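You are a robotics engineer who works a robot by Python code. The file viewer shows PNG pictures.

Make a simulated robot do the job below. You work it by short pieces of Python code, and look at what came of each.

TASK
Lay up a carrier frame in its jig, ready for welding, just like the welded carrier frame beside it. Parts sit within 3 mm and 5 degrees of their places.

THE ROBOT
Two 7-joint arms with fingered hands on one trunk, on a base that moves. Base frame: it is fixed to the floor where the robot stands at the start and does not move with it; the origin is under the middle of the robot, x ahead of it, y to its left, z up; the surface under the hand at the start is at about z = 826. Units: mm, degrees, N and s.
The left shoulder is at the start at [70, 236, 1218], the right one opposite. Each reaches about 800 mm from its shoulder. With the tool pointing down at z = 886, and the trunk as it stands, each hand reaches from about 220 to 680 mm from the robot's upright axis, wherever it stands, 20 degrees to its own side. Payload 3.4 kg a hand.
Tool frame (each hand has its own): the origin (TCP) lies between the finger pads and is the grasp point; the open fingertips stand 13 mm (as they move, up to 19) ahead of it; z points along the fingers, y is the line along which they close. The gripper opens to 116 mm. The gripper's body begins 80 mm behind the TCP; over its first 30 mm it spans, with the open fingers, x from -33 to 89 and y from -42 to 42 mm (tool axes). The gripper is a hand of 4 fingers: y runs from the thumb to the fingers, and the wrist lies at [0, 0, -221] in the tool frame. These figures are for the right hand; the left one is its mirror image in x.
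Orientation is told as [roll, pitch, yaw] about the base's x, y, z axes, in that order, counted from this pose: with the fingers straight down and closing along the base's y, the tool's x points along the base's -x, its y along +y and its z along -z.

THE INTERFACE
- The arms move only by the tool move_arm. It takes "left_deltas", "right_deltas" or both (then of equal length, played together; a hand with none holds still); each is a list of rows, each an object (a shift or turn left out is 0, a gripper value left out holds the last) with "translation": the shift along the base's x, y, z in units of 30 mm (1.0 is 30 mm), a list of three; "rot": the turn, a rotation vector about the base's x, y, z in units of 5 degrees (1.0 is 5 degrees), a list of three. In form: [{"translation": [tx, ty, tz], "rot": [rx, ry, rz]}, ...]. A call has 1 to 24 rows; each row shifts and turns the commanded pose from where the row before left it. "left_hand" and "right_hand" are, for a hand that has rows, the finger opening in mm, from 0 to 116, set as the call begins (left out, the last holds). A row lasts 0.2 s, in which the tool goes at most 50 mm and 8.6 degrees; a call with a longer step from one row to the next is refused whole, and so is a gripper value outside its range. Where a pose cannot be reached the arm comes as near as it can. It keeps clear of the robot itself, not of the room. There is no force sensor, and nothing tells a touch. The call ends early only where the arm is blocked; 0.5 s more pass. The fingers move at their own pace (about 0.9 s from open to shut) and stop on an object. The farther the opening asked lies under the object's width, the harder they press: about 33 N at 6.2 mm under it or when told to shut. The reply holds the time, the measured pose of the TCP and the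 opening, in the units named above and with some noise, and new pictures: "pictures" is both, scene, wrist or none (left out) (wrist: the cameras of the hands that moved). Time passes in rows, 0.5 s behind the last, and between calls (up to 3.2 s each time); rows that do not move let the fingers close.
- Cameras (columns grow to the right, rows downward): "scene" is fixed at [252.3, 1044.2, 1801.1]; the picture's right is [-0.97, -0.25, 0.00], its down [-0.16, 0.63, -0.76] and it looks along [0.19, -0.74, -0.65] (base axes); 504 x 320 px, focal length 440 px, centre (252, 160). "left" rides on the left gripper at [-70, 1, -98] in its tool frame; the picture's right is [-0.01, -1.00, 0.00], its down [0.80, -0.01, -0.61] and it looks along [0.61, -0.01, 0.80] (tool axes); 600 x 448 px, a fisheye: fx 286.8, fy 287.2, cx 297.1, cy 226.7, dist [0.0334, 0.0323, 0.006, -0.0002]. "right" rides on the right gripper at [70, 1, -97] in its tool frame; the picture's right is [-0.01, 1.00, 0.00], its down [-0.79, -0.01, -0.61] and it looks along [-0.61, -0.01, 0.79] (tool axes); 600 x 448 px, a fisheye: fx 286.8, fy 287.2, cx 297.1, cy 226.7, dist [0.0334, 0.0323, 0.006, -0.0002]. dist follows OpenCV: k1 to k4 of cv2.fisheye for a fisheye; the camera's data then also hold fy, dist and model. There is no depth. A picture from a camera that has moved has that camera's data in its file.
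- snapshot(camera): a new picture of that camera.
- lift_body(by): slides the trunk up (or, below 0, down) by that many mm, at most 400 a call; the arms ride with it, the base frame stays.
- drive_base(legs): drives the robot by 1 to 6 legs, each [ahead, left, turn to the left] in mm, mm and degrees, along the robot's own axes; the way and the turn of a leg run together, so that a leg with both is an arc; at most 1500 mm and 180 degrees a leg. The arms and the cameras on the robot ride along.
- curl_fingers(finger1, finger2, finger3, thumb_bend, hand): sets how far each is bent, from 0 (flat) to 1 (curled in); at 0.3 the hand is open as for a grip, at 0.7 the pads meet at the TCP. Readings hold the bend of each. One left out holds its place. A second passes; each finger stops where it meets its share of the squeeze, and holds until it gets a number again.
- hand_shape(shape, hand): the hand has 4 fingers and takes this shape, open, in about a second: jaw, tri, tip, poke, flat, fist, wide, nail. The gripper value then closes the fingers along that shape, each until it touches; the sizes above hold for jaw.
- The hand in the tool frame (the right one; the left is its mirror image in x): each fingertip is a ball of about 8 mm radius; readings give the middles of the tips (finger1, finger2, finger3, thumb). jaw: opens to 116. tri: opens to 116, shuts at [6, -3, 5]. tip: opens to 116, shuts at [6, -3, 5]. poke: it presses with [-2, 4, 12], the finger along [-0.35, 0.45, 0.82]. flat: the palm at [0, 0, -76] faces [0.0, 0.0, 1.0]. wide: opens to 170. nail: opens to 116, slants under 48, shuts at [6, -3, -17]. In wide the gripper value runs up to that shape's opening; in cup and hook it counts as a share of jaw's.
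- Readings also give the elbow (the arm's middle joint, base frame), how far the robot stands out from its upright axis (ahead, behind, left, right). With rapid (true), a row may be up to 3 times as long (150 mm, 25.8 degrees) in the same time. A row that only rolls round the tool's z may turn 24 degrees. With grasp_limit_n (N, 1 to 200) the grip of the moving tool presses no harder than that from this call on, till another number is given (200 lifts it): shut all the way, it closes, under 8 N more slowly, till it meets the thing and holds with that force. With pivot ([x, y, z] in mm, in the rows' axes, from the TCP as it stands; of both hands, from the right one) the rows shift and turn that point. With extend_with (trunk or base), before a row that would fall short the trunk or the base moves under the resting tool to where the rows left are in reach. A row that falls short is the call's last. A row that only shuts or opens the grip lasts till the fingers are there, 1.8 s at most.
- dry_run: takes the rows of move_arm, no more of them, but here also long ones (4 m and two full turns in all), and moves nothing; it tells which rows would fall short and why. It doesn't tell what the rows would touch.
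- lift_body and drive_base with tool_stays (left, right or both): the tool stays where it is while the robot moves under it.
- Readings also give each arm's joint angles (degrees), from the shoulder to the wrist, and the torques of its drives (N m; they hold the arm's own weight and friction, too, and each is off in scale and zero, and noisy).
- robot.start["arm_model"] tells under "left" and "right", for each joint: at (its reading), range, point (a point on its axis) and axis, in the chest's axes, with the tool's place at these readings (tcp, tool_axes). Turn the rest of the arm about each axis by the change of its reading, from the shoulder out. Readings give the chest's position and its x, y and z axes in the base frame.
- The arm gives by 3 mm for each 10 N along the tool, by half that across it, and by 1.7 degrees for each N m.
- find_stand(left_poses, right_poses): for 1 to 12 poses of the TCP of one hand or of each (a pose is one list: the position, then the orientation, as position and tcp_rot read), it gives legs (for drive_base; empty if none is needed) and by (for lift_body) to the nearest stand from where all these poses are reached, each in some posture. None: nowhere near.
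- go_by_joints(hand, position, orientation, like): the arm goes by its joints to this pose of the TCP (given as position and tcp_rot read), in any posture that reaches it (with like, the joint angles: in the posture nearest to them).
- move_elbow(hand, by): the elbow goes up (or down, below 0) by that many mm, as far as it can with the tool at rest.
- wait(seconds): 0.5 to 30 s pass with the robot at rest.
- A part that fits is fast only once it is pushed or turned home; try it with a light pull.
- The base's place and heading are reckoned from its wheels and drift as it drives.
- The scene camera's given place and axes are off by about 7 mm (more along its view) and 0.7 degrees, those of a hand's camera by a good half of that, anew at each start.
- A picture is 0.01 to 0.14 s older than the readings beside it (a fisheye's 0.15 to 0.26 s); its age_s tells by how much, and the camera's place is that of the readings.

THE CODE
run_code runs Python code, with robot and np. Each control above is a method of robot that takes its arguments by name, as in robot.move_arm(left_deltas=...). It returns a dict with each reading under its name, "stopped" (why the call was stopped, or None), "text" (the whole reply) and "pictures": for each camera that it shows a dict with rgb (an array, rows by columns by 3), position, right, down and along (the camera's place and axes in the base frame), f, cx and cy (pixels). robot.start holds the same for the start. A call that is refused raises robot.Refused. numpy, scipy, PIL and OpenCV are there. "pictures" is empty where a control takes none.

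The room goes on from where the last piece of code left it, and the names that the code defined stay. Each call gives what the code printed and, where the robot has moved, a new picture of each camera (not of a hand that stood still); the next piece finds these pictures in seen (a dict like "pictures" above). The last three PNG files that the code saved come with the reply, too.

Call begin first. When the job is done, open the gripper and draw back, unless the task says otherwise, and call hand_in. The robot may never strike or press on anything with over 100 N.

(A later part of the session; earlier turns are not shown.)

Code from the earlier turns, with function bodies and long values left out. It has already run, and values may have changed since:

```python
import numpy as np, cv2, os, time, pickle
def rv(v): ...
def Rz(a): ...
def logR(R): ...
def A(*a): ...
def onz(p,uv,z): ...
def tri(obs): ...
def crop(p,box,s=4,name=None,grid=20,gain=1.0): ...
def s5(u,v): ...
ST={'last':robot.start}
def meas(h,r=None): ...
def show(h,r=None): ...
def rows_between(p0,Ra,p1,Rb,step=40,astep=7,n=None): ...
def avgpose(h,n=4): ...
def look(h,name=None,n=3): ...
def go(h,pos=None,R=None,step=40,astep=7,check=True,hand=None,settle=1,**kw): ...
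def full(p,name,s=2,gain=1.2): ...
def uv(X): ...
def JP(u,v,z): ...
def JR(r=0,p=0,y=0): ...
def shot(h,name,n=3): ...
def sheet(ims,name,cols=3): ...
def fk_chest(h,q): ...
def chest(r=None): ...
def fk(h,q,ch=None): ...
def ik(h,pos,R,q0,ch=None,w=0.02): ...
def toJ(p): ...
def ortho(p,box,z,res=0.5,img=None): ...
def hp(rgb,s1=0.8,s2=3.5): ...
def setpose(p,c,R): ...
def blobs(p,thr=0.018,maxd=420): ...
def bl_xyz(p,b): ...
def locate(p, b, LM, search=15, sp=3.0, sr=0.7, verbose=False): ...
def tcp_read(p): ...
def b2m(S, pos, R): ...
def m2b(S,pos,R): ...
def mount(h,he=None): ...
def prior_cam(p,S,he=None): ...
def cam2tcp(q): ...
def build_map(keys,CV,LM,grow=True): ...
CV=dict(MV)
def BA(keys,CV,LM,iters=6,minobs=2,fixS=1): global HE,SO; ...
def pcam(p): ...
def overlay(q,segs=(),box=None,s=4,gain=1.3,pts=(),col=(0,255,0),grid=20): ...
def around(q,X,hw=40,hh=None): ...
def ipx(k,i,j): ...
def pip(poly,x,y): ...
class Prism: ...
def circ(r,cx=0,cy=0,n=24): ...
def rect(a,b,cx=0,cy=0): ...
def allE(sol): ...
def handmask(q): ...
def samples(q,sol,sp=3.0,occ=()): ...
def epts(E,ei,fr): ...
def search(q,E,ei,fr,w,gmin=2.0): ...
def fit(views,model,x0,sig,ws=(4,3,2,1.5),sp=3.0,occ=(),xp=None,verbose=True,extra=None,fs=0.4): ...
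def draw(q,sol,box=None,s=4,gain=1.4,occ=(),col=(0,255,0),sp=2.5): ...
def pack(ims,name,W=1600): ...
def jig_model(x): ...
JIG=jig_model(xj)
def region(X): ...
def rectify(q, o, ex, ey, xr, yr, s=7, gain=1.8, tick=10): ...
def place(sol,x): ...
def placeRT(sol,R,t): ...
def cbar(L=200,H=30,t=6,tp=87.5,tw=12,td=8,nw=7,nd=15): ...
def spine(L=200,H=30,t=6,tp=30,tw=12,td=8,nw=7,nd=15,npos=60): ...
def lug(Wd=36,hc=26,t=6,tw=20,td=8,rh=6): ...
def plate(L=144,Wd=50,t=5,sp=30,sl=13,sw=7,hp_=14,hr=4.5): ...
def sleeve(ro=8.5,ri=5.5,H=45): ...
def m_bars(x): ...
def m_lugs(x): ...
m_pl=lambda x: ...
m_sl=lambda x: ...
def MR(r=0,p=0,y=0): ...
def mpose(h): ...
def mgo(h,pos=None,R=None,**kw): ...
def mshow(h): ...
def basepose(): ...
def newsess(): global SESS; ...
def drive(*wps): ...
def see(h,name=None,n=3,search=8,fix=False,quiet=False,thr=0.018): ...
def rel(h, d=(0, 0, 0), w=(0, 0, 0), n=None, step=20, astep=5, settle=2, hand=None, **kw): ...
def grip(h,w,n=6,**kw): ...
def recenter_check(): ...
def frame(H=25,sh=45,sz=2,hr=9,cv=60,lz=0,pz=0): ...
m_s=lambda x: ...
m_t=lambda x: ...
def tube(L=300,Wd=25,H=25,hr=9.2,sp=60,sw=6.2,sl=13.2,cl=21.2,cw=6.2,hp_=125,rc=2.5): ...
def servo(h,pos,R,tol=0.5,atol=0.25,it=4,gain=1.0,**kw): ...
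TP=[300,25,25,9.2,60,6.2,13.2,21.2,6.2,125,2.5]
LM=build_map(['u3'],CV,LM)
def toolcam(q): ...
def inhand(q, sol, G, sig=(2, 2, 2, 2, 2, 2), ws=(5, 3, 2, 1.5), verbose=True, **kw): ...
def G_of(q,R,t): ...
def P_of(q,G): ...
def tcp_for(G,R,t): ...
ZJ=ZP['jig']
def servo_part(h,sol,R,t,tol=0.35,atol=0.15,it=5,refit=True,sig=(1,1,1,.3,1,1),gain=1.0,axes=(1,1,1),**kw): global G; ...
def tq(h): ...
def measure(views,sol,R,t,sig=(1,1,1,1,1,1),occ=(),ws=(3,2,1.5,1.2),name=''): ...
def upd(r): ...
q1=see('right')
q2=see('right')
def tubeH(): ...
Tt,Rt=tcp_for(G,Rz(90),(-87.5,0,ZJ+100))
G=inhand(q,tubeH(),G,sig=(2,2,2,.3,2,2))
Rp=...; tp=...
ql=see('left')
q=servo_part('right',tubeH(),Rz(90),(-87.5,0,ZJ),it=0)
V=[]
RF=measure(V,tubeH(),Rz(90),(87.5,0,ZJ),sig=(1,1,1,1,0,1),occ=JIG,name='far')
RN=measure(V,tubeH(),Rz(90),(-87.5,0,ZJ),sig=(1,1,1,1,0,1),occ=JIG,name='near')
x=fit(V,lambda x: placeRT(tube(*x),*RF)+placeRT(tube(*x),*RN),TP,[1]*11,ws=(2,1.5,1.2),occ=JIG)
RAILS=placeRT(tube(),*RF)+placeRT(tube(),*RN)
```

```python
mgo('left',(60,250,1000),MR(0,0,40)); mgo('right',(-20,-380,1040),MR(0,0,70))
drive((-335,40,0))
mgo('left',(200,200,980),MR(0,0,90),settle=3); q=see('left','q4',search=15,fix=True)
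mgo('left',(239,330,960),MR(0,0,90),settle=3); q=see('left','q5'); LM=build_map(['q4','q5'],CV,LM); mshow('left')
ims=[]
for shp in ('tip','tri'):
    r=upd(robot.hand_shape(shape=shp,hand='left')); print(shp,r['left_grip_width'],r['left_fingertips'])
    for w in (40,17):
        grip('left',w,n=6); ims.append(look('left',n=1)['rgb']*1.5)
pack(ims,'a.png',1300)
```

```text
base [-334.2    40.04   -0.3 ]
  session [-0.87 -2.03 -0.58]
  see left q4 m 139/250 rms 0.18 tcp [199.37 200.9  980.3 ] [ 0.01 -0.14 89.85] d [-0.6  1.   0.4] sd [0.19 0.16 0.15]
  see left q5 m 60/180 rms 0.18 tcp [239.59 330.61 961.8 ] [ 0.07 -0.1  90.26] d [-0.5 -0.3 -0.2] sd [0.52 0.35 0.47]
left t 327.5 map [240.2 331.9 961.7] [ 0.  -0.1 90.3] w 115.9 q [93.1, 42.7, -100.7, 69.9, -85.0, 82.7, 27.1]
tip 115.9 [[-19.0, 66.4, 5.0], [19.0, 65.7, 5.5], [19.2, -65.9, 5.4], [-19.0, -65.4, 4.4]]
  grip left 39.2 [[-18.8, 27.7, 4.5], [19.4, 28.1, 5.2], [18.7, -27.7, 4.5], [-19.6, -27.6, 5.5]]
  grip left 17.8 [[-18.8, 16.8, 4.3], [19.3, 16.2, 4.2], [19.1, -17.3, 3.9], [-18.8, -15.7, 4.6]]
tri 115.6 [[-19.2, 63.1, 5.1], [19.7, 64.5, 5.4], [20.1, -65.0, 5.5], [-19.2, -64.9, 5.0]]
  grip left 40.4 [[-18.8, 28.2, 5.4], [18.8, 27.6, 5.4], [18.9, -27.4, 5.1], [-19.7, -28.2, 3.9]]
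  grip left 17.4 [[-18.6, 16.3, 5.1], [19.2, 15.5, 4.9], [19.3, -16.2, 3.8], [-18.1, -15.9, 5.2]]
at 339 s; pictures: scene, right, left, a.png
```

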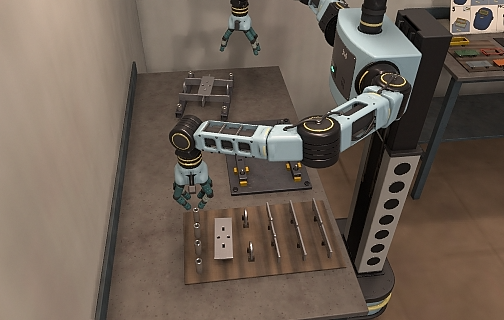

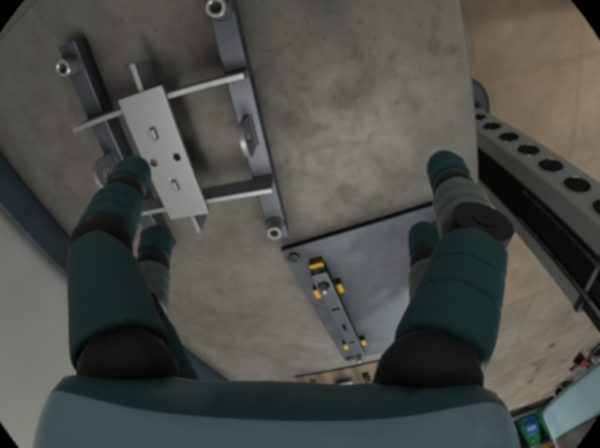

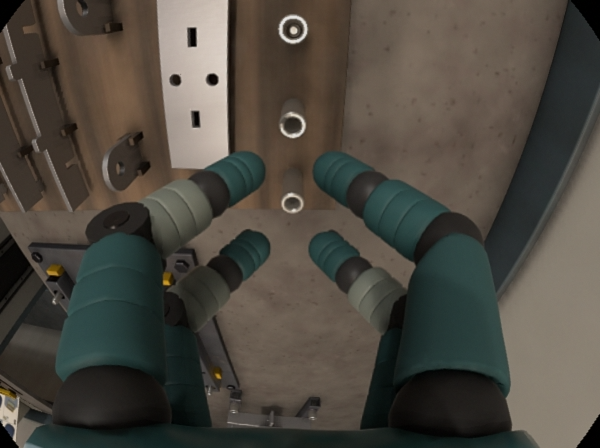

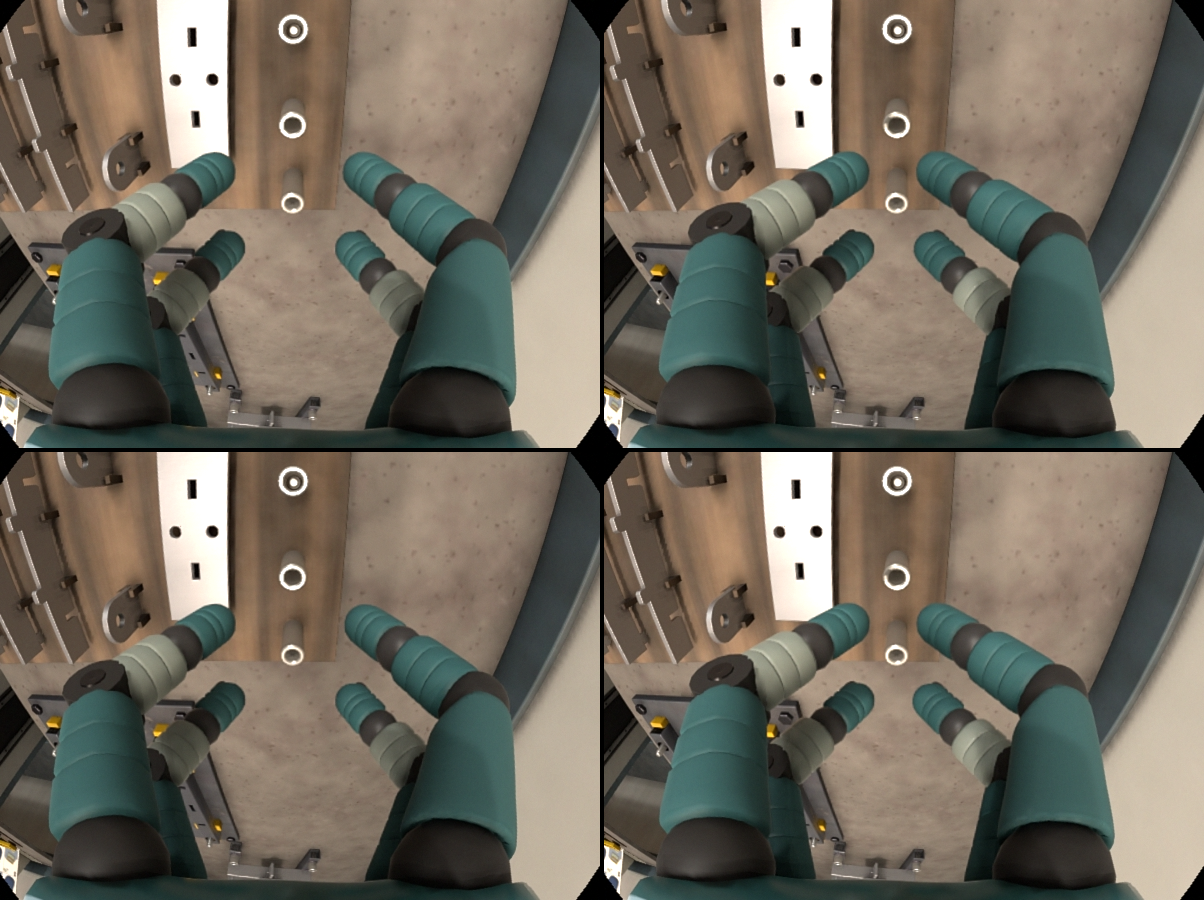

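```python
upd(robot.hand_shape(shape='jaw',hand='left')); grip('left',40,n=5)
SLV=[A(239.4,280,825.6),A(239.6,340.1,825.6),A(239.5,400.2,825.6),A(239.3,460.3,825.6)]
def slv(): return sleeve(8.7,5.6,45)
def fit_sleeve(q,P,sig=(2,2,0)):
    x=fit([q],lambda x: place(slv(),np.r_[x,0]),P,sig,ws=(6,4,2.5,1.5),verbose=False); print('  sleeve n=%d med=%.2f in=%.2f'%ST['fit'],x,ST['sd']); return x
def over_sleeve(i,h=25):
    P=SLV[i]+A(0,-19,42.5)
    mgo('left',P+A(0,0,70),MR(0,0,90),hand=40,settle=1); mgo('left',P+A(0,0,h),MR(0,0,90),step=15,settle=3)
    q=servo('left',P+A(0,0,h),MR(0,0,90),it=1,tol=0.7,atol=0.4); x=fit_sleeve(q,SLV[i]); return q,x
q,x=over_sleeve(0)
pack([draw(q,place(slv(),np.r_[x,0]),box=(180,20,420,280),s=4)],'a.png')
```

```text
grip left 39.6 [[-19.1, 28.0, 4.6], [18.7, 27.9, 4.9], [19.6, -28.4, 5.4], [-19.2, -28.7, 4.8]]
  servo 81 err [-1.51  1.64 -0.49] [0.23 0.27 0.23]
  servo 92 err [ 0.28 -0.33  0.2 ] [-0.36 -0.17  0.21]
  sleeve n=74 med=0.33 in=0.78 [239.99 280.29 825.6 ] [0.06 0.07 0.  ]
at 345 s; pictures: scene, left, a.png
```

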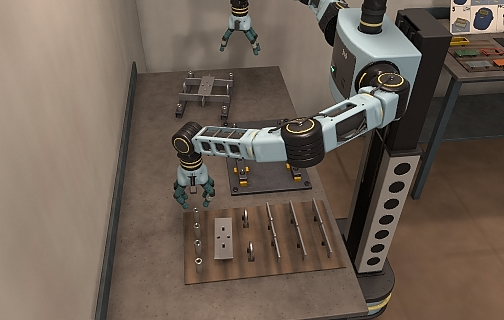

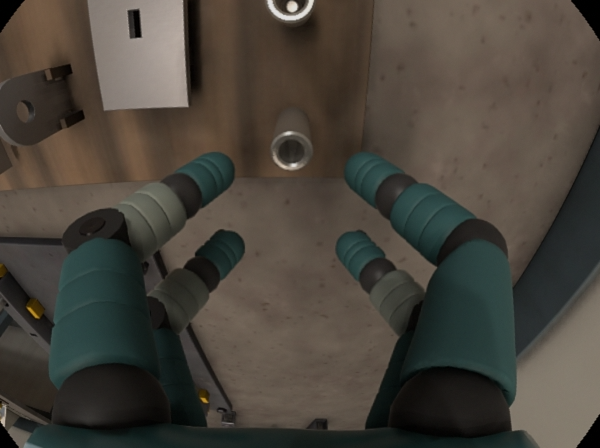

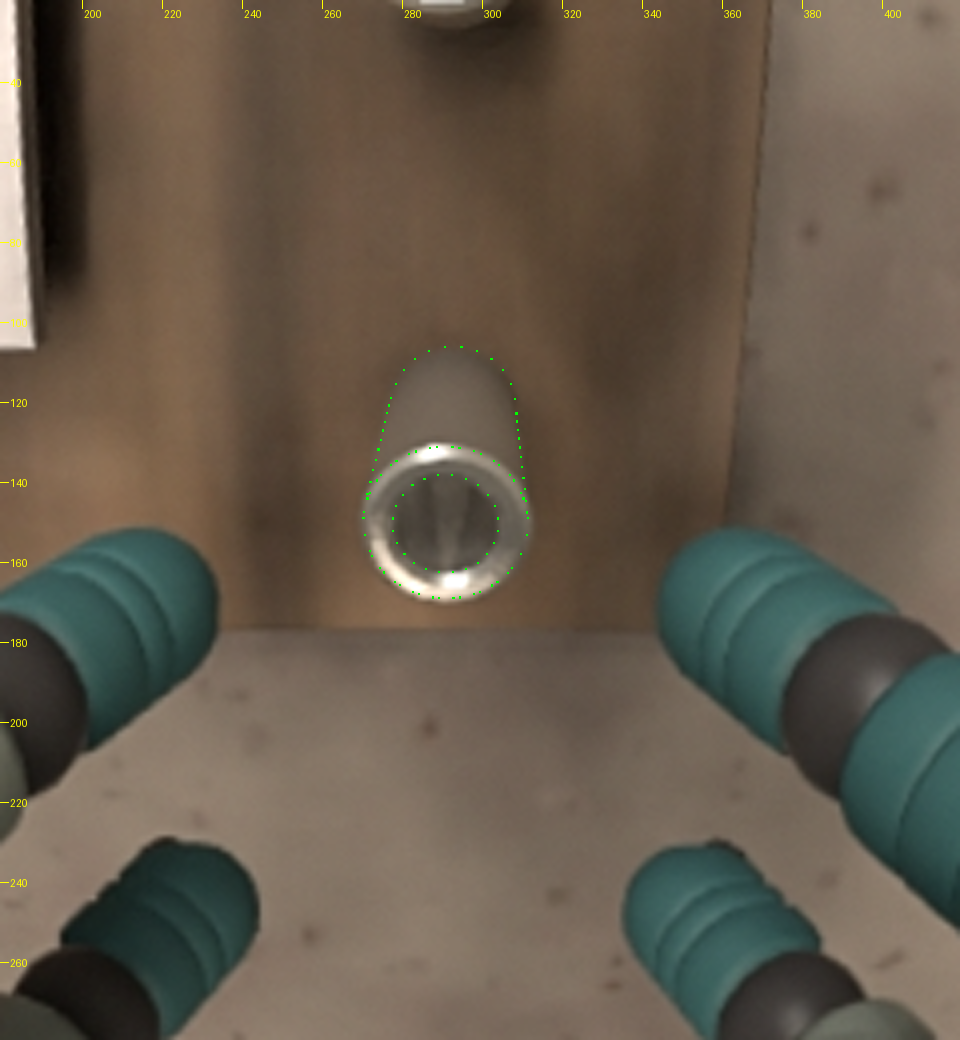

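```python
def pinch_sleeve(i,x):
    P=A(x[0],x[1],SLV[i][2])+A(0,-19,42.5)
    rel('left',(0,0,-25),step=8,settle=3); q=servo('left',P,MR(0,0,90),it=3,tol=0.5,atol=0.4,gain=0.8); x=fit_sleeve(q,x)
    assert abs(x[:2]-P[:2]-A(0,19)).max()<1.5 and ST['fit'][0]>40
    return q,x
q0,x=pinch_sleeve(0,x)
xx=fit([q0,q],lambda x: place(sleeve(x[3],x[4],x[5]),np.r_[x[:3],0]),np.r_[x,8.7,5.6,45],[1,1,2,1,1,2],ws=(3,2,1.5))
grip('left',0,n=8,grasp_limit_n=14); q1=see('left')
G=G_of(q0,np.eye(3),x); print(G[1]); G=inhand(q1,slv(),G,sig=(1,1,0.3,1.5,1.5,0))
pack([draw(q0,place(slv(),np.r_[x,0]),box=(220,100,360,230),s=5),draw(toolcam(q1),placeRT(slv(),*G),box=(220,100,360,230),s=5)],'a.png')
```

```text
servo 72 err [ 1.17  1.26 -0.88] [-0.38 -0.19  0.22]
  servo 76 err [ 0.48  0.19 -0.12] [ 0.12  0.17 -0.29]
  sleeve n=95 med=0.56 in=0.65 [239.99 280.01 825.6 ] [0.06 0.06 0.  ]
fit n=173 med=0.29 in=0.79 x [240.06 280.7  827.26   8.8    5.47  44.71] sd [0.04 0.31 1.27 0.07 0.05 1.15]
  grip left 11.0 [[-19.5, 13.6, 4.5], [19.4, 5.3, 2.9], [19.7, -4.4, 2.6], [-19.9, -13.7, 4.1]]
  see left None m 56/75 rms 0.19 tcp [239.73 260.66 867.45] [-0.04  0.08 90.24] d [-0.6  0.8  0.4] sd [0.14 0.11 0.1 ]
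[-19.01  -0.44  42.58]
  inhand n=63 med=0.44 in=0.70 t [-19.25  -0.14  42.66] dw [0.31 0.16 0.  ] sd [0.28 0.15 0.27 0.22 0.33 0.  ]
at 351 s; pictures: scene, left, a.png
```

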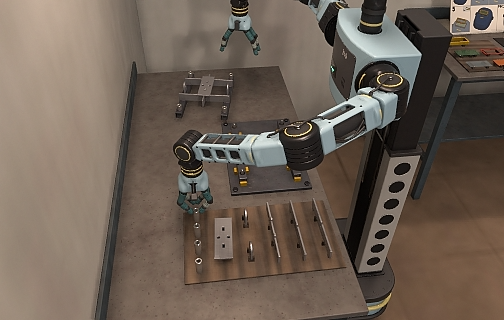

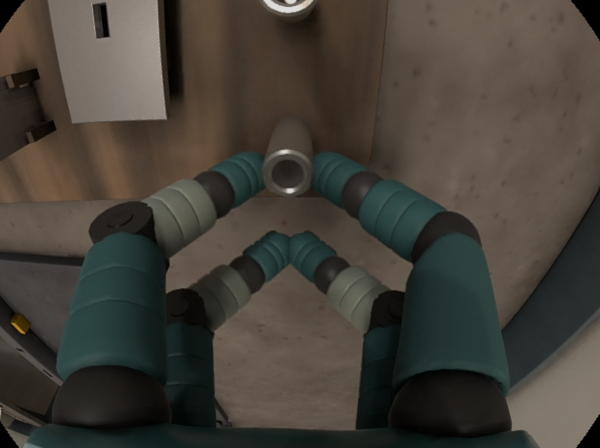

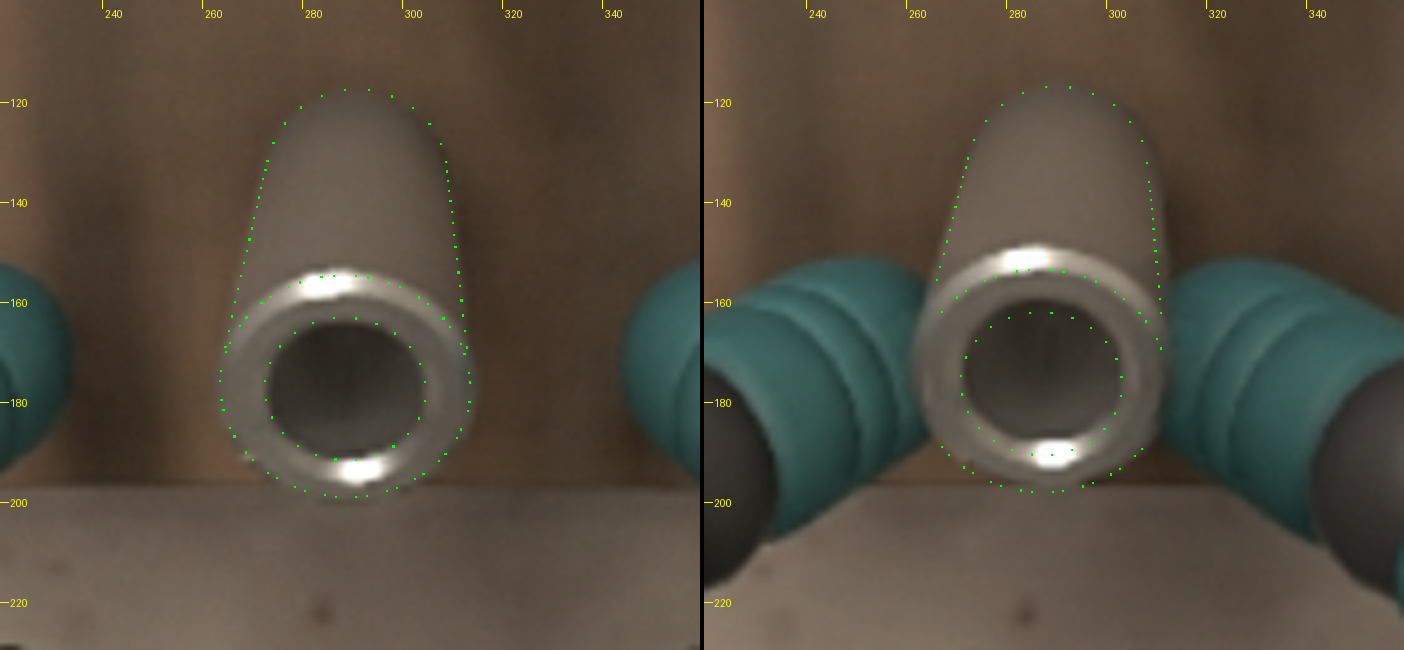

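```python
def slv(ro=9.,ri=5.5,H=45,c=1.0): return [Prism(circ(ro,n=32),c,H-c,holes=[circ(ri,n=24)],skip=[('z0',True),('side',True)])]
xx=fit([q0,q,CV['q5']],lambda x: place(slv(x[3],x[4],x[5]),np.r_[x[:3],0]),np.r_[x[:2],826.7,9,5.5,45],[1,1,2,.5,.5,2],ws=(3,2,1.5))
G=G_of(q1,np.eye(3),xx[:3]+A(0,0.5,0)); G=inhand(q1,slv(),G,sig=(1,1,0.3,1.5,1.5,0))
rel('left',(0,0,50),step=5,settle=2); q2=see('left'); G=inhand(q2,slv(),G,sig=(1,1,0.3,2,2,0)); print(P_of(q2,G)[1],P_of(q2,G)[0][:,2])
pack([draw(q0,place(slv(),np.r_[xx[:3],0]),box=(220,100,360,230),s=5),draw(toolcam(q2),placeRT(slv(),*G),box=(220,100,360,230),s=5)],'a.png')
```

```text
fit n=257 med=0.37 in=0.74 x [240.04 280.72 828.34   8.76   5.47  44.65] sd [0.04 0.25 0.92 0.06 0.05 0.68]
  inhand n=69 med=0.22 in=0.91 t [-20.42  -0.87  39.46] dw [0.9  1.24 0.  ] sd [0.26 0.13 0.24 0.2  0.33 0.  ]
  see left None m 75/101 rms 0.19 tcp [240.85 261.8  916.91] [-0.14  0.06 90.27] d [-0.5 -0.6 -0.4] sd [0.15 0.13 0.1 ]
  inhand n=72 med=0.13 in=0.93 t [-20.59  -0.69  39.59] dw [0.07 0.25 0.  ] sd [0.14 0.15 0.23 0.22 0.18 0.  ]
[241.54 282.35 877.29] [-0.02  0.03  1.  ]
at 354 s; pictures: scene, left, a.png
```

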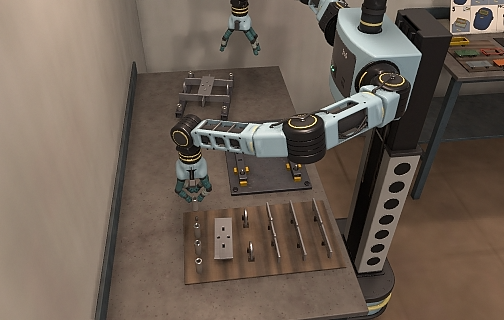

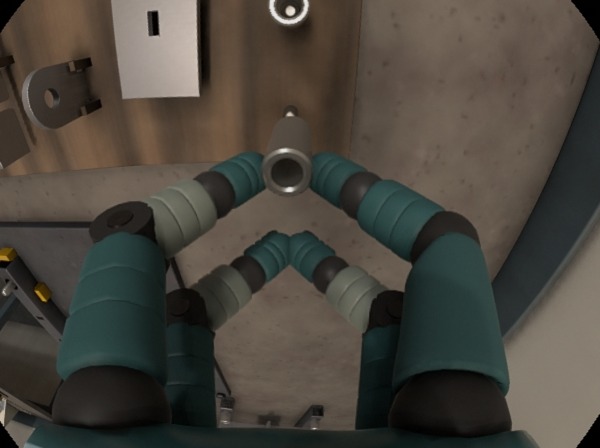

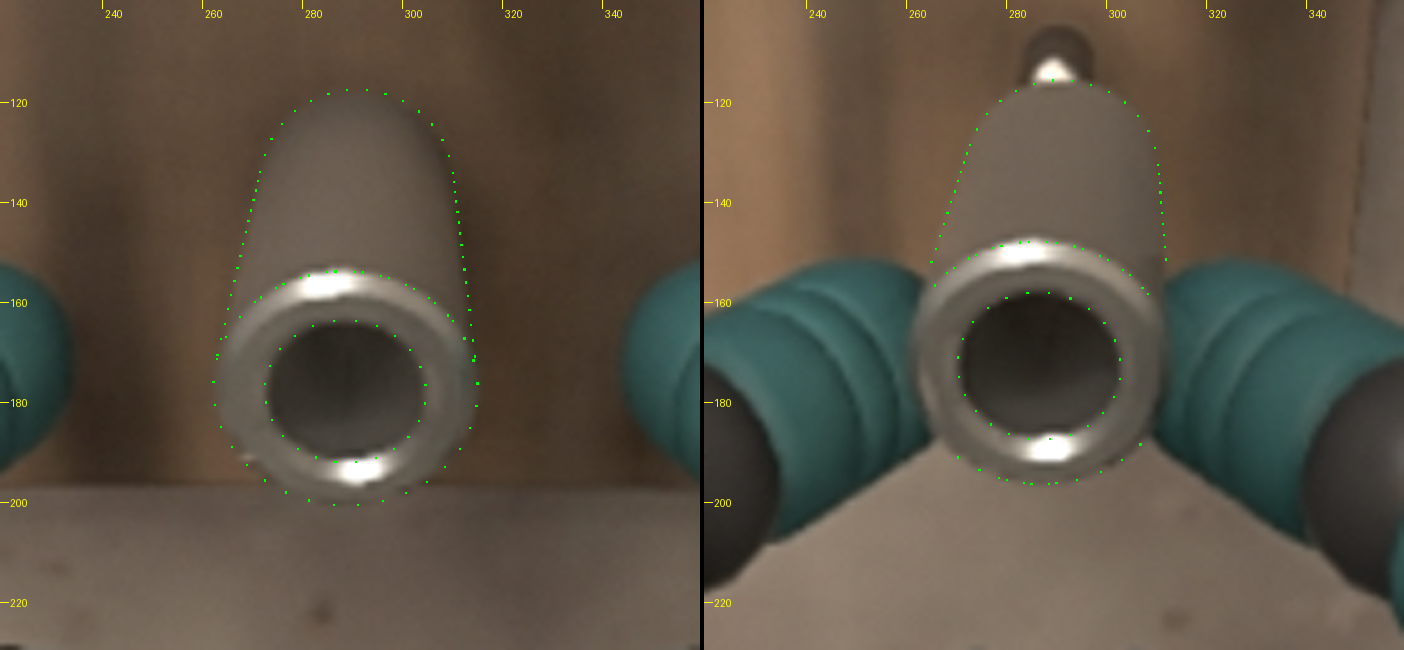

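```python
def slv(ro=8.85,ri=5.5,H=45,c=1.0): return [Prism(circ(ro,n=32),c,H-c,holes=[circ(ri,n=24)],skip=[('z0',True),('side',True)])]
G=inhand(q2,slv(),(G[0],G[1]+A(0.3,0,1.0)),sig=(1,1,0.01,2,2,0))
def zalign(R):
    z=R[:,2]; w=np.cross(z,A(0,0,1)); return np.degrees(w)
def servo_sleeve(t,tol=0.35,it=4,gain=0.8,rot=True,**kw):
    global G
    for i in range(it+1):
        q=see('left',n=2,quiet=True); G=inhand(q,slv(),G,sig=(1,1,0.15,1.5,1.5,0),ws=(3,2,1.5),verbose=False)
        Rp,tp=P_of(q,G); e=A(*t)-tp; w=zalign(Rp); print('  ss m%d'%q['nm'],'fit %d %.2f %.2f'%ST['fit'],'bottom',tp,'err',e,'tilt',w[:2],'G',G[1],'tq',tq('left'))
        if (abs(e[:2]).max()<tol and abs(e[2])<1.5 and (abs(w).max()<0.5 or not rot)) or i==it: break
        w=w*rot; Tt=A(*t)-rv(w)@q['TR']@G[1]; rel('left',(Tt-q['T'])*gain,w*gain,settle=3)
    return q
def carry_sleeve(pin,yaw=90):
    rel('left',(0,0,45),step=15,settle=0)
    R=MR(0,0,yaw); R=rv(zalign(R@G[0]))@R
    mgo('left',A(*pin,ZJ+85)-R@G[1],R,step=30); mgo('left',A(*pin,ZJ+48)-R@G[1],R,step=12,settle=3)
    return servo_sleeve((*pin,ZJ+44))
pin=(87.3,125.2)
q=carry_sleeve(pin)
pack([draw(q,placeRT(slv(),*P_of(q,G))+RAILS+JIG,box=(200,40,380,230),s=5)],'a.png')
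```

```text
inhand n=74 med=0.32 in=0.82 t [-20.47  -0.55  40.59] dw [-0.16 -0.36  0.  ] sd [0.14 0.17 0.01 0.24 0.19 0.  ]
  ss m126 fit 74 0.31 0.88 bottom [ 86.32 126.04 880.66] err [ 0.98 -0.84 -3.89] tilt [-0.04 -0.  ] G [-20.77  -0.83  40.5 ] tq [11.57  0.52  5.95  0.26 -0.06 -0.02 -0.05]
  ss m139 fit 75 0.29 0.84 bottom [ 88.31 125.28 876.8 ] err [-1.01 -0.08 -0.03] tilt [-0.04 -0.06] G [-20.79  -0.77  40.42] tq [12.11  0.13  6.06  0.3  -0.05  0.01 -0.04]
  ss m134 fit 76 0.31 0.86 bottom [ 87.32 125.54 877.34] err [-0.02 -0.34 -0.57] tilt [ 0.01 -0.05] G [-20.81  -0.78  40.34] tq [11.8   0.35  5.84  0.11 -0.02  0.03 -0.05]
at 360 s; pictures: scene, left, a.png
```

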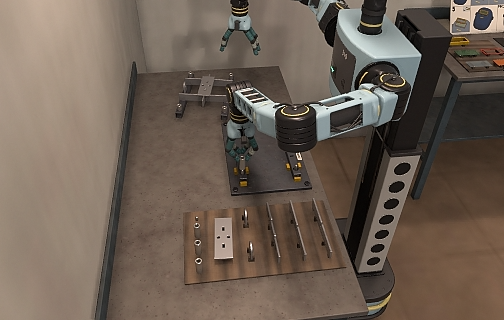

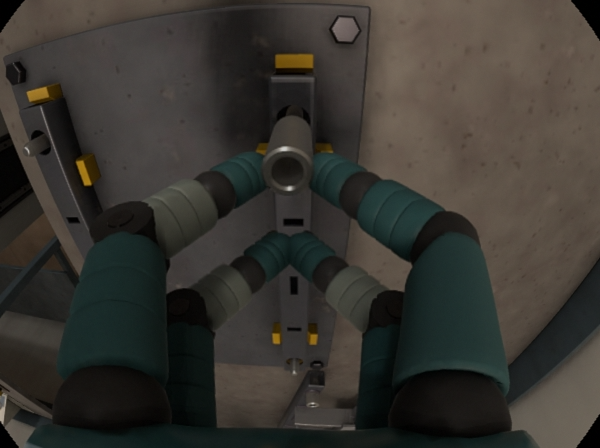

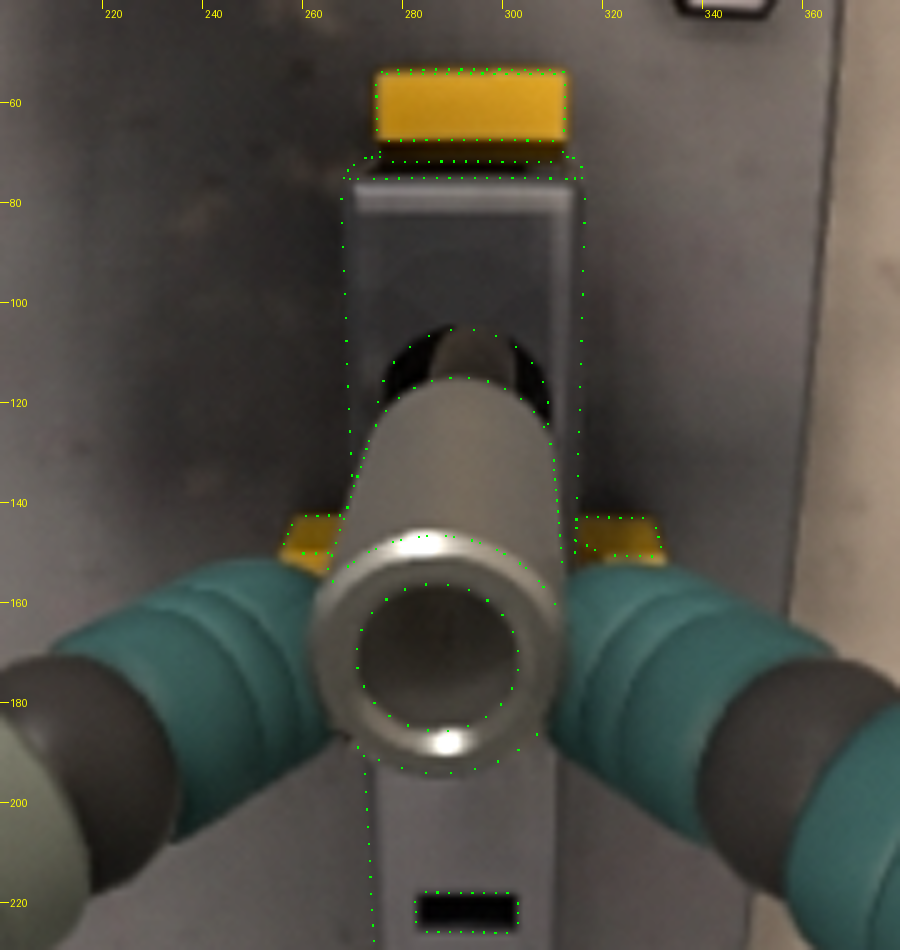

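```python
def lower_sleeve(q,pin,zs=(33,27,20,10,2)):
    ims=[]; ok=True
    for z in zs:
        Rp,tp=P_of(q,G); g0=G[1].copy(); e=A(*pin,ZJ+z)-tp; rel('left',(0.6*e[0],0.6*e[1],e[2]),step=3,settle=3)
        q=servo_sleeve((*pin,ZJ+z),it=0); ims.append(draw(toolcam(q),placeRT(slv(),*G),box=(240,80,340,210),s=3))
        Rp,tp=P_of(q,G)
        if tp[2]>ZJ+z+2 or np.linalg.norm(G[1]-g0)>1.2 or ST['fit'][2]<0.55 or abs(zalign(Rp)).max()>3: print('  halted'); ok=False; break
    pack(ims,'a.png'); return q,ok
q,ok=lower_sleeve(q,pin)
```

```text
ss m112 fit 75 0.26 0.93 bottom [ 87.23 124.96 865.39] err [0.07 0.24 0.38] tilt [-0.18 -0.01] G [-21.05  -0.86  40.27] tq [11.84  0.22  5.87  0.3   0.   -0.01 -0.05]
  ss m113 fit 75 0.27 0.88 bottom [ 87.04 125.17 859.15] err [0.26 0.03 0.62] tilt [0.33 0.04] G [-20.79  -0.89  40.17] tq [11.73  0.46  5.87  0.15 -0.02  0.04 -0.09]
  ss m103 fit 75 0.32 0.88 bottom [ 87.11 125.23 853.87] err [ 0.19 -0.03 -1.1 ] tilt [-0.25 -0.01] G [-21.22  -0.86  40.07] tq [12.    0.34  5.89  0.54 -0.05  0.01 -0.06]
  ss m87 fit 61 0.17 0.90 bottom [ 86.54 124.05 842.86] err [ 0.76  1.15 -0.08] tilt [ 0.24 -0.06] G [-20.65  -0.93  40.05] tq [10.93 -0.93  5.62  1.28  0.53 -0.05  0.  ]
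  ss m77 fit 55 0.26 0.91 bottom [ 87.12 125.07 835.65] err [ 0.18  0.13 -0.88] tilt [ 0.88 -1.04] G [-20.43  -0.27  39.98] tq [11.87  0.41  5.15 -0.14 -0.54  0.26 -0.07]
at 367 s; pictures: scene, left, a.png
```

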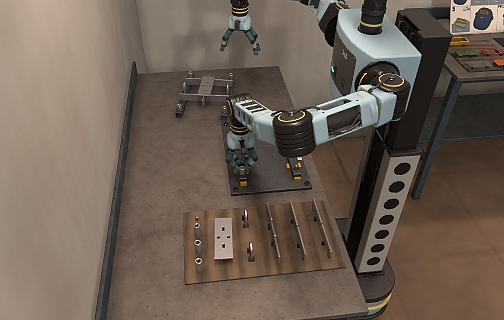

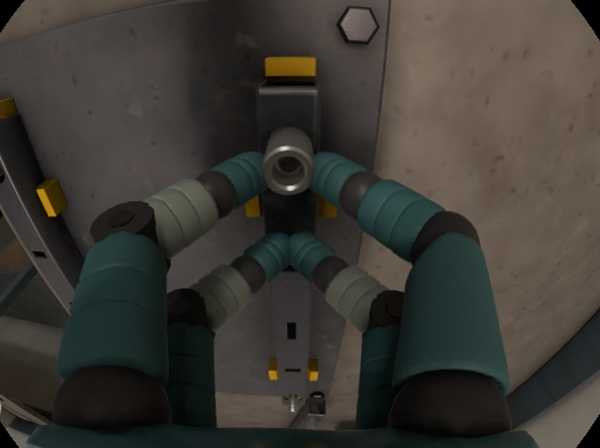

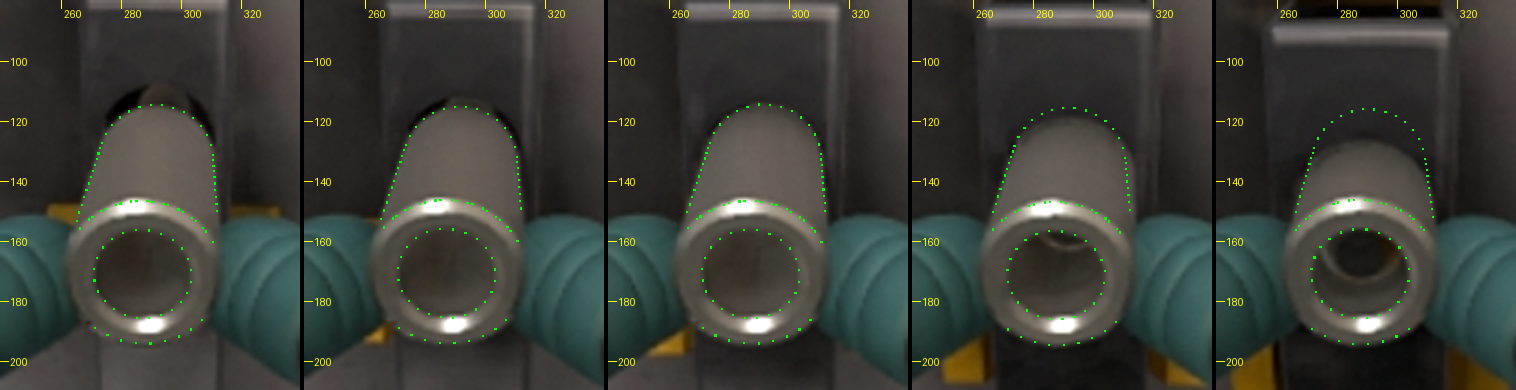

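```python
def finish_sleeve(q,pin):
    tp=P_of(q,G)[1]; rel('left',(0,0,min(0,ZJ+0.8-tp[2])),step=1.5,settle=2); servo_sleeve((*pin,ZJ),it=0)
    grip('left',40,n=5); qa=see('left',quiet=True); rel('left',(0,0,40),step=12,settle=3); qb=see('left',quiet=True)
    x=fit([qa,qb],lambda x: place(slv(),np.r_[x,0]),[pin[0],pin[1],ZJ],[0.4,0.4,3],ws=(6,4,2.5,1.5),occ=RAILS); print('  sleeve off',x-A(*pin,ZJ))
    pack([draw(k,place(slv(),np.r_[x,0]),box=(230,90,350,220),s=4,occ=RAILS) for k in (qa,qb)],'b.png'); return x
X1=finish_sleeve(q,pin)
```

```text
ss m80 fit 54 0.32 0.89 bottom [ 86.78 124.69 832.84] err [ 0.52  0.51 -0.07] tilt [ 1.42 -1.05] G [-20.07  -0.48  39.9 ] tq [11.58  0.15  5.04  0.65 -0.02  0.42 -0.04]
  grip left 41.0 [[-19.3, 28.2, 4.6], [18.7, 27.9, 4.2], [18.9, -28.1, 4.6], [-18.5, -29.0, 3.4]]
fit n=127 med=0.24 in=0.93 x [ 87.28 125.44 833.49] sd [0.04 0.12 0.28]
  sleeve off [-0.02  0.24  0.72]
at 371 s; pictures: scene, left, b.png
```

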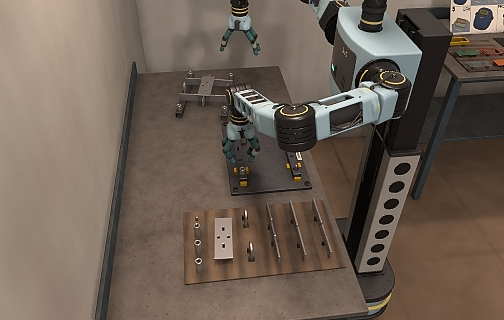

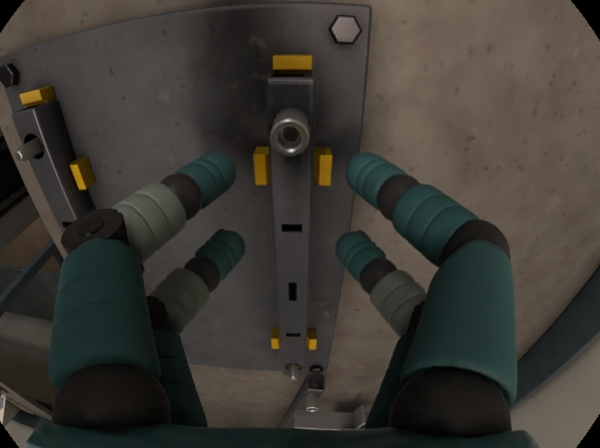

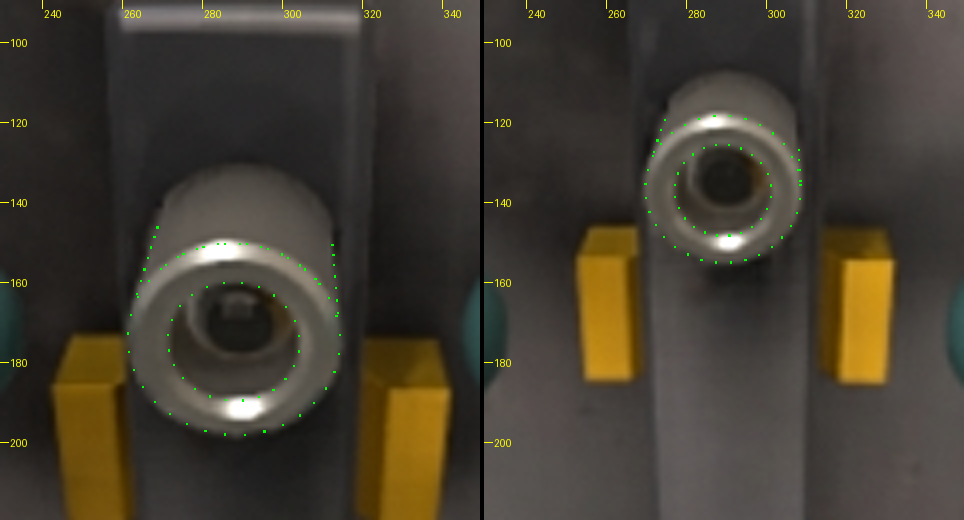

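```python
for s in SLV: s[2]=827.5; s[0]=240; s[1]+=0.3
def get_sleeve(i):
    global G
    rel('left',(0,0,30),step=15,settle=0)
    P=SLV[i]+A(0,-19,40.3)
    mgo('left',P+A(0,0,80),MR(0,0,90),hand=40,step=35); mgo('left',P+A(0,0,27),MR(0,0,90),step=15,settle=3)
    q=servo('left',P+A(0,0,25),MR(0,0,90),it=1,tol=0.7,atol=0.4); x=fit_sleeve(q,SLV[i])
    assert ST['fit'][0]>40 and ST['fit'][2]>0.6 and abs(x-SLV[i]).max()<3
    rel('left',(0,0,-25),step=8,settle=3)
    for k in range(4):
        q=see('left',n=2,quiet=True); x=fit_sleeve(q,x); e=x+A(0,-19,40.3)-q['T']; print('  err',e,q['nm'])
        if abs(e[:2]).max()<0.5 and abs(e[2])<1: break
        if k<3: rel('left',e*0.8,settle=3)
    assert abs(e).max()<1.5
    G=G_of(q,np.eye(3),x); grip('left',0,n=8,grasp_limit_n=14); q1=see('left',quiet=True,n=2); G=inhand(q1,slv(),G,sig=(1,1,0.3,1.5,1.5,0))
    rel('left',(0,0,50),step=5,settle=2); q2=see('left',quiet=True,n=2); G=inhand(q2,slv(),G,sig=(1,1,0.3,2,2,0))
    pack([draw(toolcam(k),placeRT(slv(),*G),box=(230,90,350,220),s=3) for k in (q1,q2)],'c.png')
    assert ST['fit'][0]>45 and ST['fit'][2]>0.6
get_sleeve(1)
pin=(87.5,-124.8); q=carry_sleeve(pin); mshow('left')
pack([draw(q,placeRT(slv(),*P_of(q,G))+RAILS+JIG,box=(200,40,380,230),s=4)],'a.png')
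```

```text
servo 98 err [ 1.56 -2.   -2.17] [-0.16 -0.05 -0.34]
  servo 90 err [-0.71  0.93 -0.99] [-0.13  0.37  0.18]
  sleeve n=78 med=0.25 in=0.88 [240.06 340.47 827.5 ] [0.06 0.06 0.  ]
  sleeve n=94 med=0.24 in=0.85 [240.02 340.51 827.5 ] [0.04 0.05 0.  ]
  err [ 0.12  0.31 -0.12] 63
  grip left 12.2 [[-19.5, 15.6, 4.0], [19.0, 6.8, 2.1], [18.9, -5.8, 1.6], [-18.5, -14.2, 3.9]]
  inhand n=72 med=0.25 in=0.94 t [-19.95  -0.3   40.51] dw [1.04 0.83 0.  ] sd [0.2  0.13 0.24 0.2  0.26 0.  ]
  inhand n=73 med=0.23 in=0.95 t [-19.92  -0.31  40.45] dw [-0.03  0.25  0.  ] sd [0.13 0.12 0.25 0.18 0.18 0.  ]
Traceback (most recent call last):
  File "code68", line 21, in <module>
    pin=(87.5,-124.8); q=carry_sleeve(pin); mshow('left')
                         ~~~~~~~~~~~~^^^^^
  File "code65", line 17, in carry_sleeve
    mgo('left',A(*pin,ZJ+85)-R@G[1],R,step=30); mgo('left',A(*pin,ZJ+48)-R@G[1],R,step=12,settle=3)
    ~~~^^^^^^^^^^^^^^^^^^^^^^^^^^^^^^^^^^^^^^^
RuntimeError: DRY: left hand would fall short: row 17 (row 17: joint 2 at its end (1 is at the shoulder); short by 11.0 mm and 0.0 degrees; no clear posture reaches the last pose from here; it does with the base 100.0 mm ahead and 0.0 to the left; it does with the tool turned by [6.0, -14.0, 0.0] degrees about the base axes; with extend_with the robot looks for a place from which the rows are in reach)
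left fingertips at the last pose, as now bent (base frame): [[612.0, -203.0, 955.0], [634.0, -235.0, 957.0], [646.0, -230.0, 957.0], [639.0, -193.0, 956.0]]
at 385 s; pictures: scene, left, c.png
```

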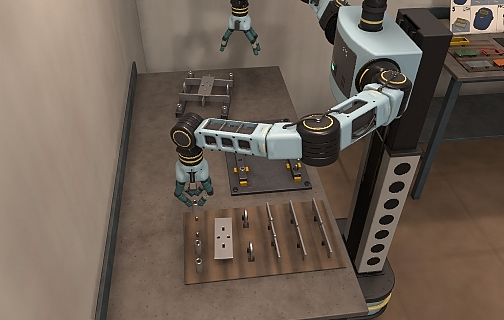

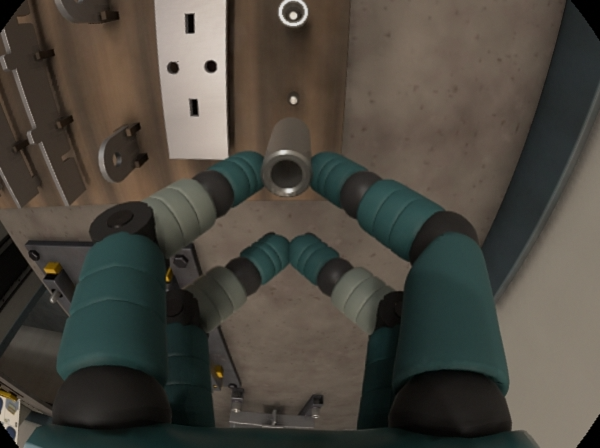

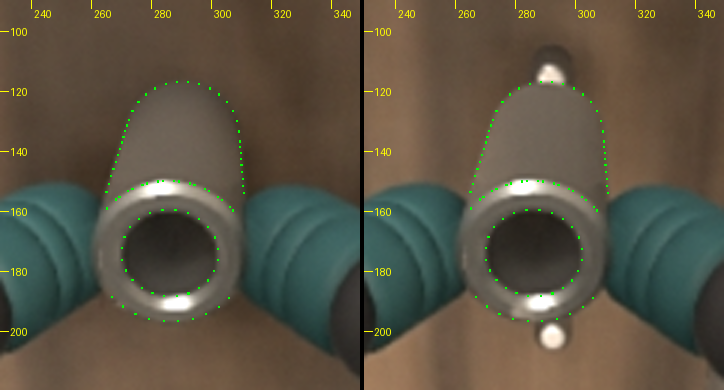

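```python
def carry_sleeve(pin,yaw=90,up=45):
    if up: rel('left',(0,0,up),step=15,settle=0)
    R=MR(0,0,yaw); R=rv(zalign(R@G[0]))@R
    mgo('left',A(*pin,ZJ+85)-R@G[1],R,step=30); mgo('left',A(*pin,ZJ+48)-R@G[1],R,step=12,settle=3)
    return servo_sleeve((*pin,ZJ+44))
pin=(-87.5,125.25); q=carry_sleeve(pin,up=0); mshow('left')
Rp,tp=P_of(q,G); assert abs(tp[:2]-A(*pin)).max()<0.8
q,ok=lower_sleeve(q,pin)
```

```text
ss m63 fit 54 0.28 0.72 bottom [-86.91 124.96 881.08] err [-0.59  0.29 -4.31] tilt [-0.34 -1.03] G [-20.38   0.34  40.44] tq [ 8.64  0.14  4.49  1.35 -0.06  0.02 -0.01]
  ss m62 fit 58 0.31 0.69 bottom [-86.17 124.35 877.87] err [-1.33  0.9  -1.1 ] tilt [-0.53 -0.81] G [-20.42   0.41  40.39] tq [ 8.83 -0.31  4.62  1.25 -0.07  0.04 -0.02]
  ss m61 fit 58 0.46 0.71 bottom [-87.44 125.62 877.17] err [-0.06 -0.37 -0.4 ] tilt [-0.25 -0.63] G [-20.51   0.43  40.33] tq [ 8.58  0.49  4.63  1.29  0.02  0.   -0.01]
  ss m59 fit 58 0.47 0.74 bottom [-88.4  125.97 876.49] err [ 0.9  -0.72  0.29] tilt [-0.23  0.02] G [-20.52   0.43  40.26] tq [ 8.59 -0.26  4.57  1.38 -0.08  0.04 -0.02]
  ss m60 fit 60 0.41 0.73 bottom [-86.33 124.87 877.02] err [-1.17  0.38 -0.25] tilt [-0.23  0.02] G [-20.54   0.43  40.2 ] tq [ 8.7   0.35  4.47  1.37 -0.04  0.04 -0.03]
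left t 393.9 map [-86.7 104.2 916.8] [-1.3 -0.5 90. ] w 11.1 q [91.0, 29.6, -108.9, 139.2, -104.8, 78.4, 111.6]
Traceback (most recent call last):
  File "code69", line 8, in <module>
    Rp,tp=P_of(q,G); assert abs(tp[:2]-A(*pin)).max()<0.8
                            ^^^^^^^^^^^^^^^^^^^^^^^^^^^^^
AssertionError
at 394 s; pictures: scene, left
```

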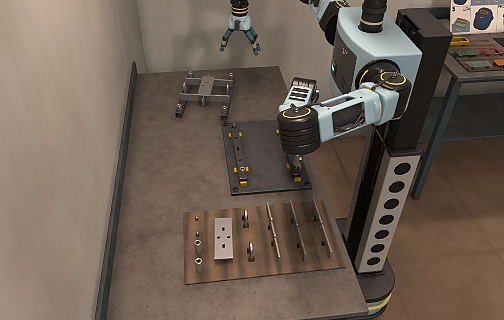

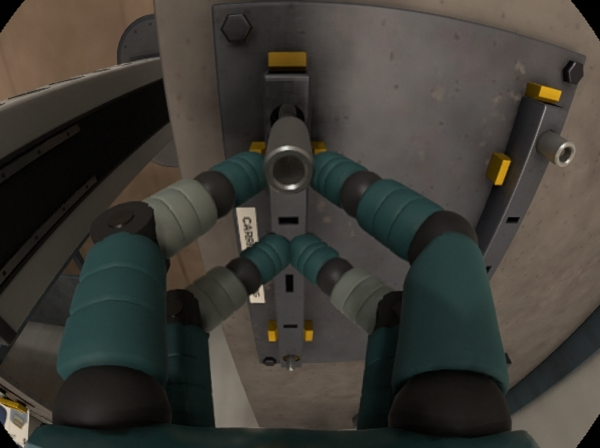

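```python
a=draw(toolcam(q),placeRT(slv(),*G),box=(230,90,350,220),s=5)
G=inhand(q,slv(),G,sig=(1.5,1.5,0.2,3,3,0),ws=(6,4,3,2,1.5))
b=draw(toolcam(q),placeRT(slv(),*G),box=(230,90,350,220),s=5); pack([a,b],'a.png')
q=servo_sleeve((*pin,ZJ+44),gain=0.45,it=3,tol=0.5)
```

```text
inhand n=60 med=0.40 in=0.78 t [-20.57   0.43  40.09] dw [-0.    0.03  0.  ] sd [0.12 0.09 0.19 0.18 0.19 0.  ]
  ss m59 fit 58 0.34 0.78 bottom [-86.32 124.93 877.21] err [-1.18  0.32 -0.44] tilt [-0.23 -0.03] G [-20.6    0.43  40.03] tq [ 8.7   0.35  4.47  1.37 -0.04  0.04 -0.03]
  ss m61 fit 57 0.31 0.77 bottom [-87.28 125.3  876.93] err [-0.22 -0.05 -0.16] tilt [-0.17  0.1 ] G [-20.61   0.44  39.98] tq [ 8.61  0.22  4.47  1.38 -0.02  0.03 -0.05]
at 395 s; pictures: scene, a.png
```

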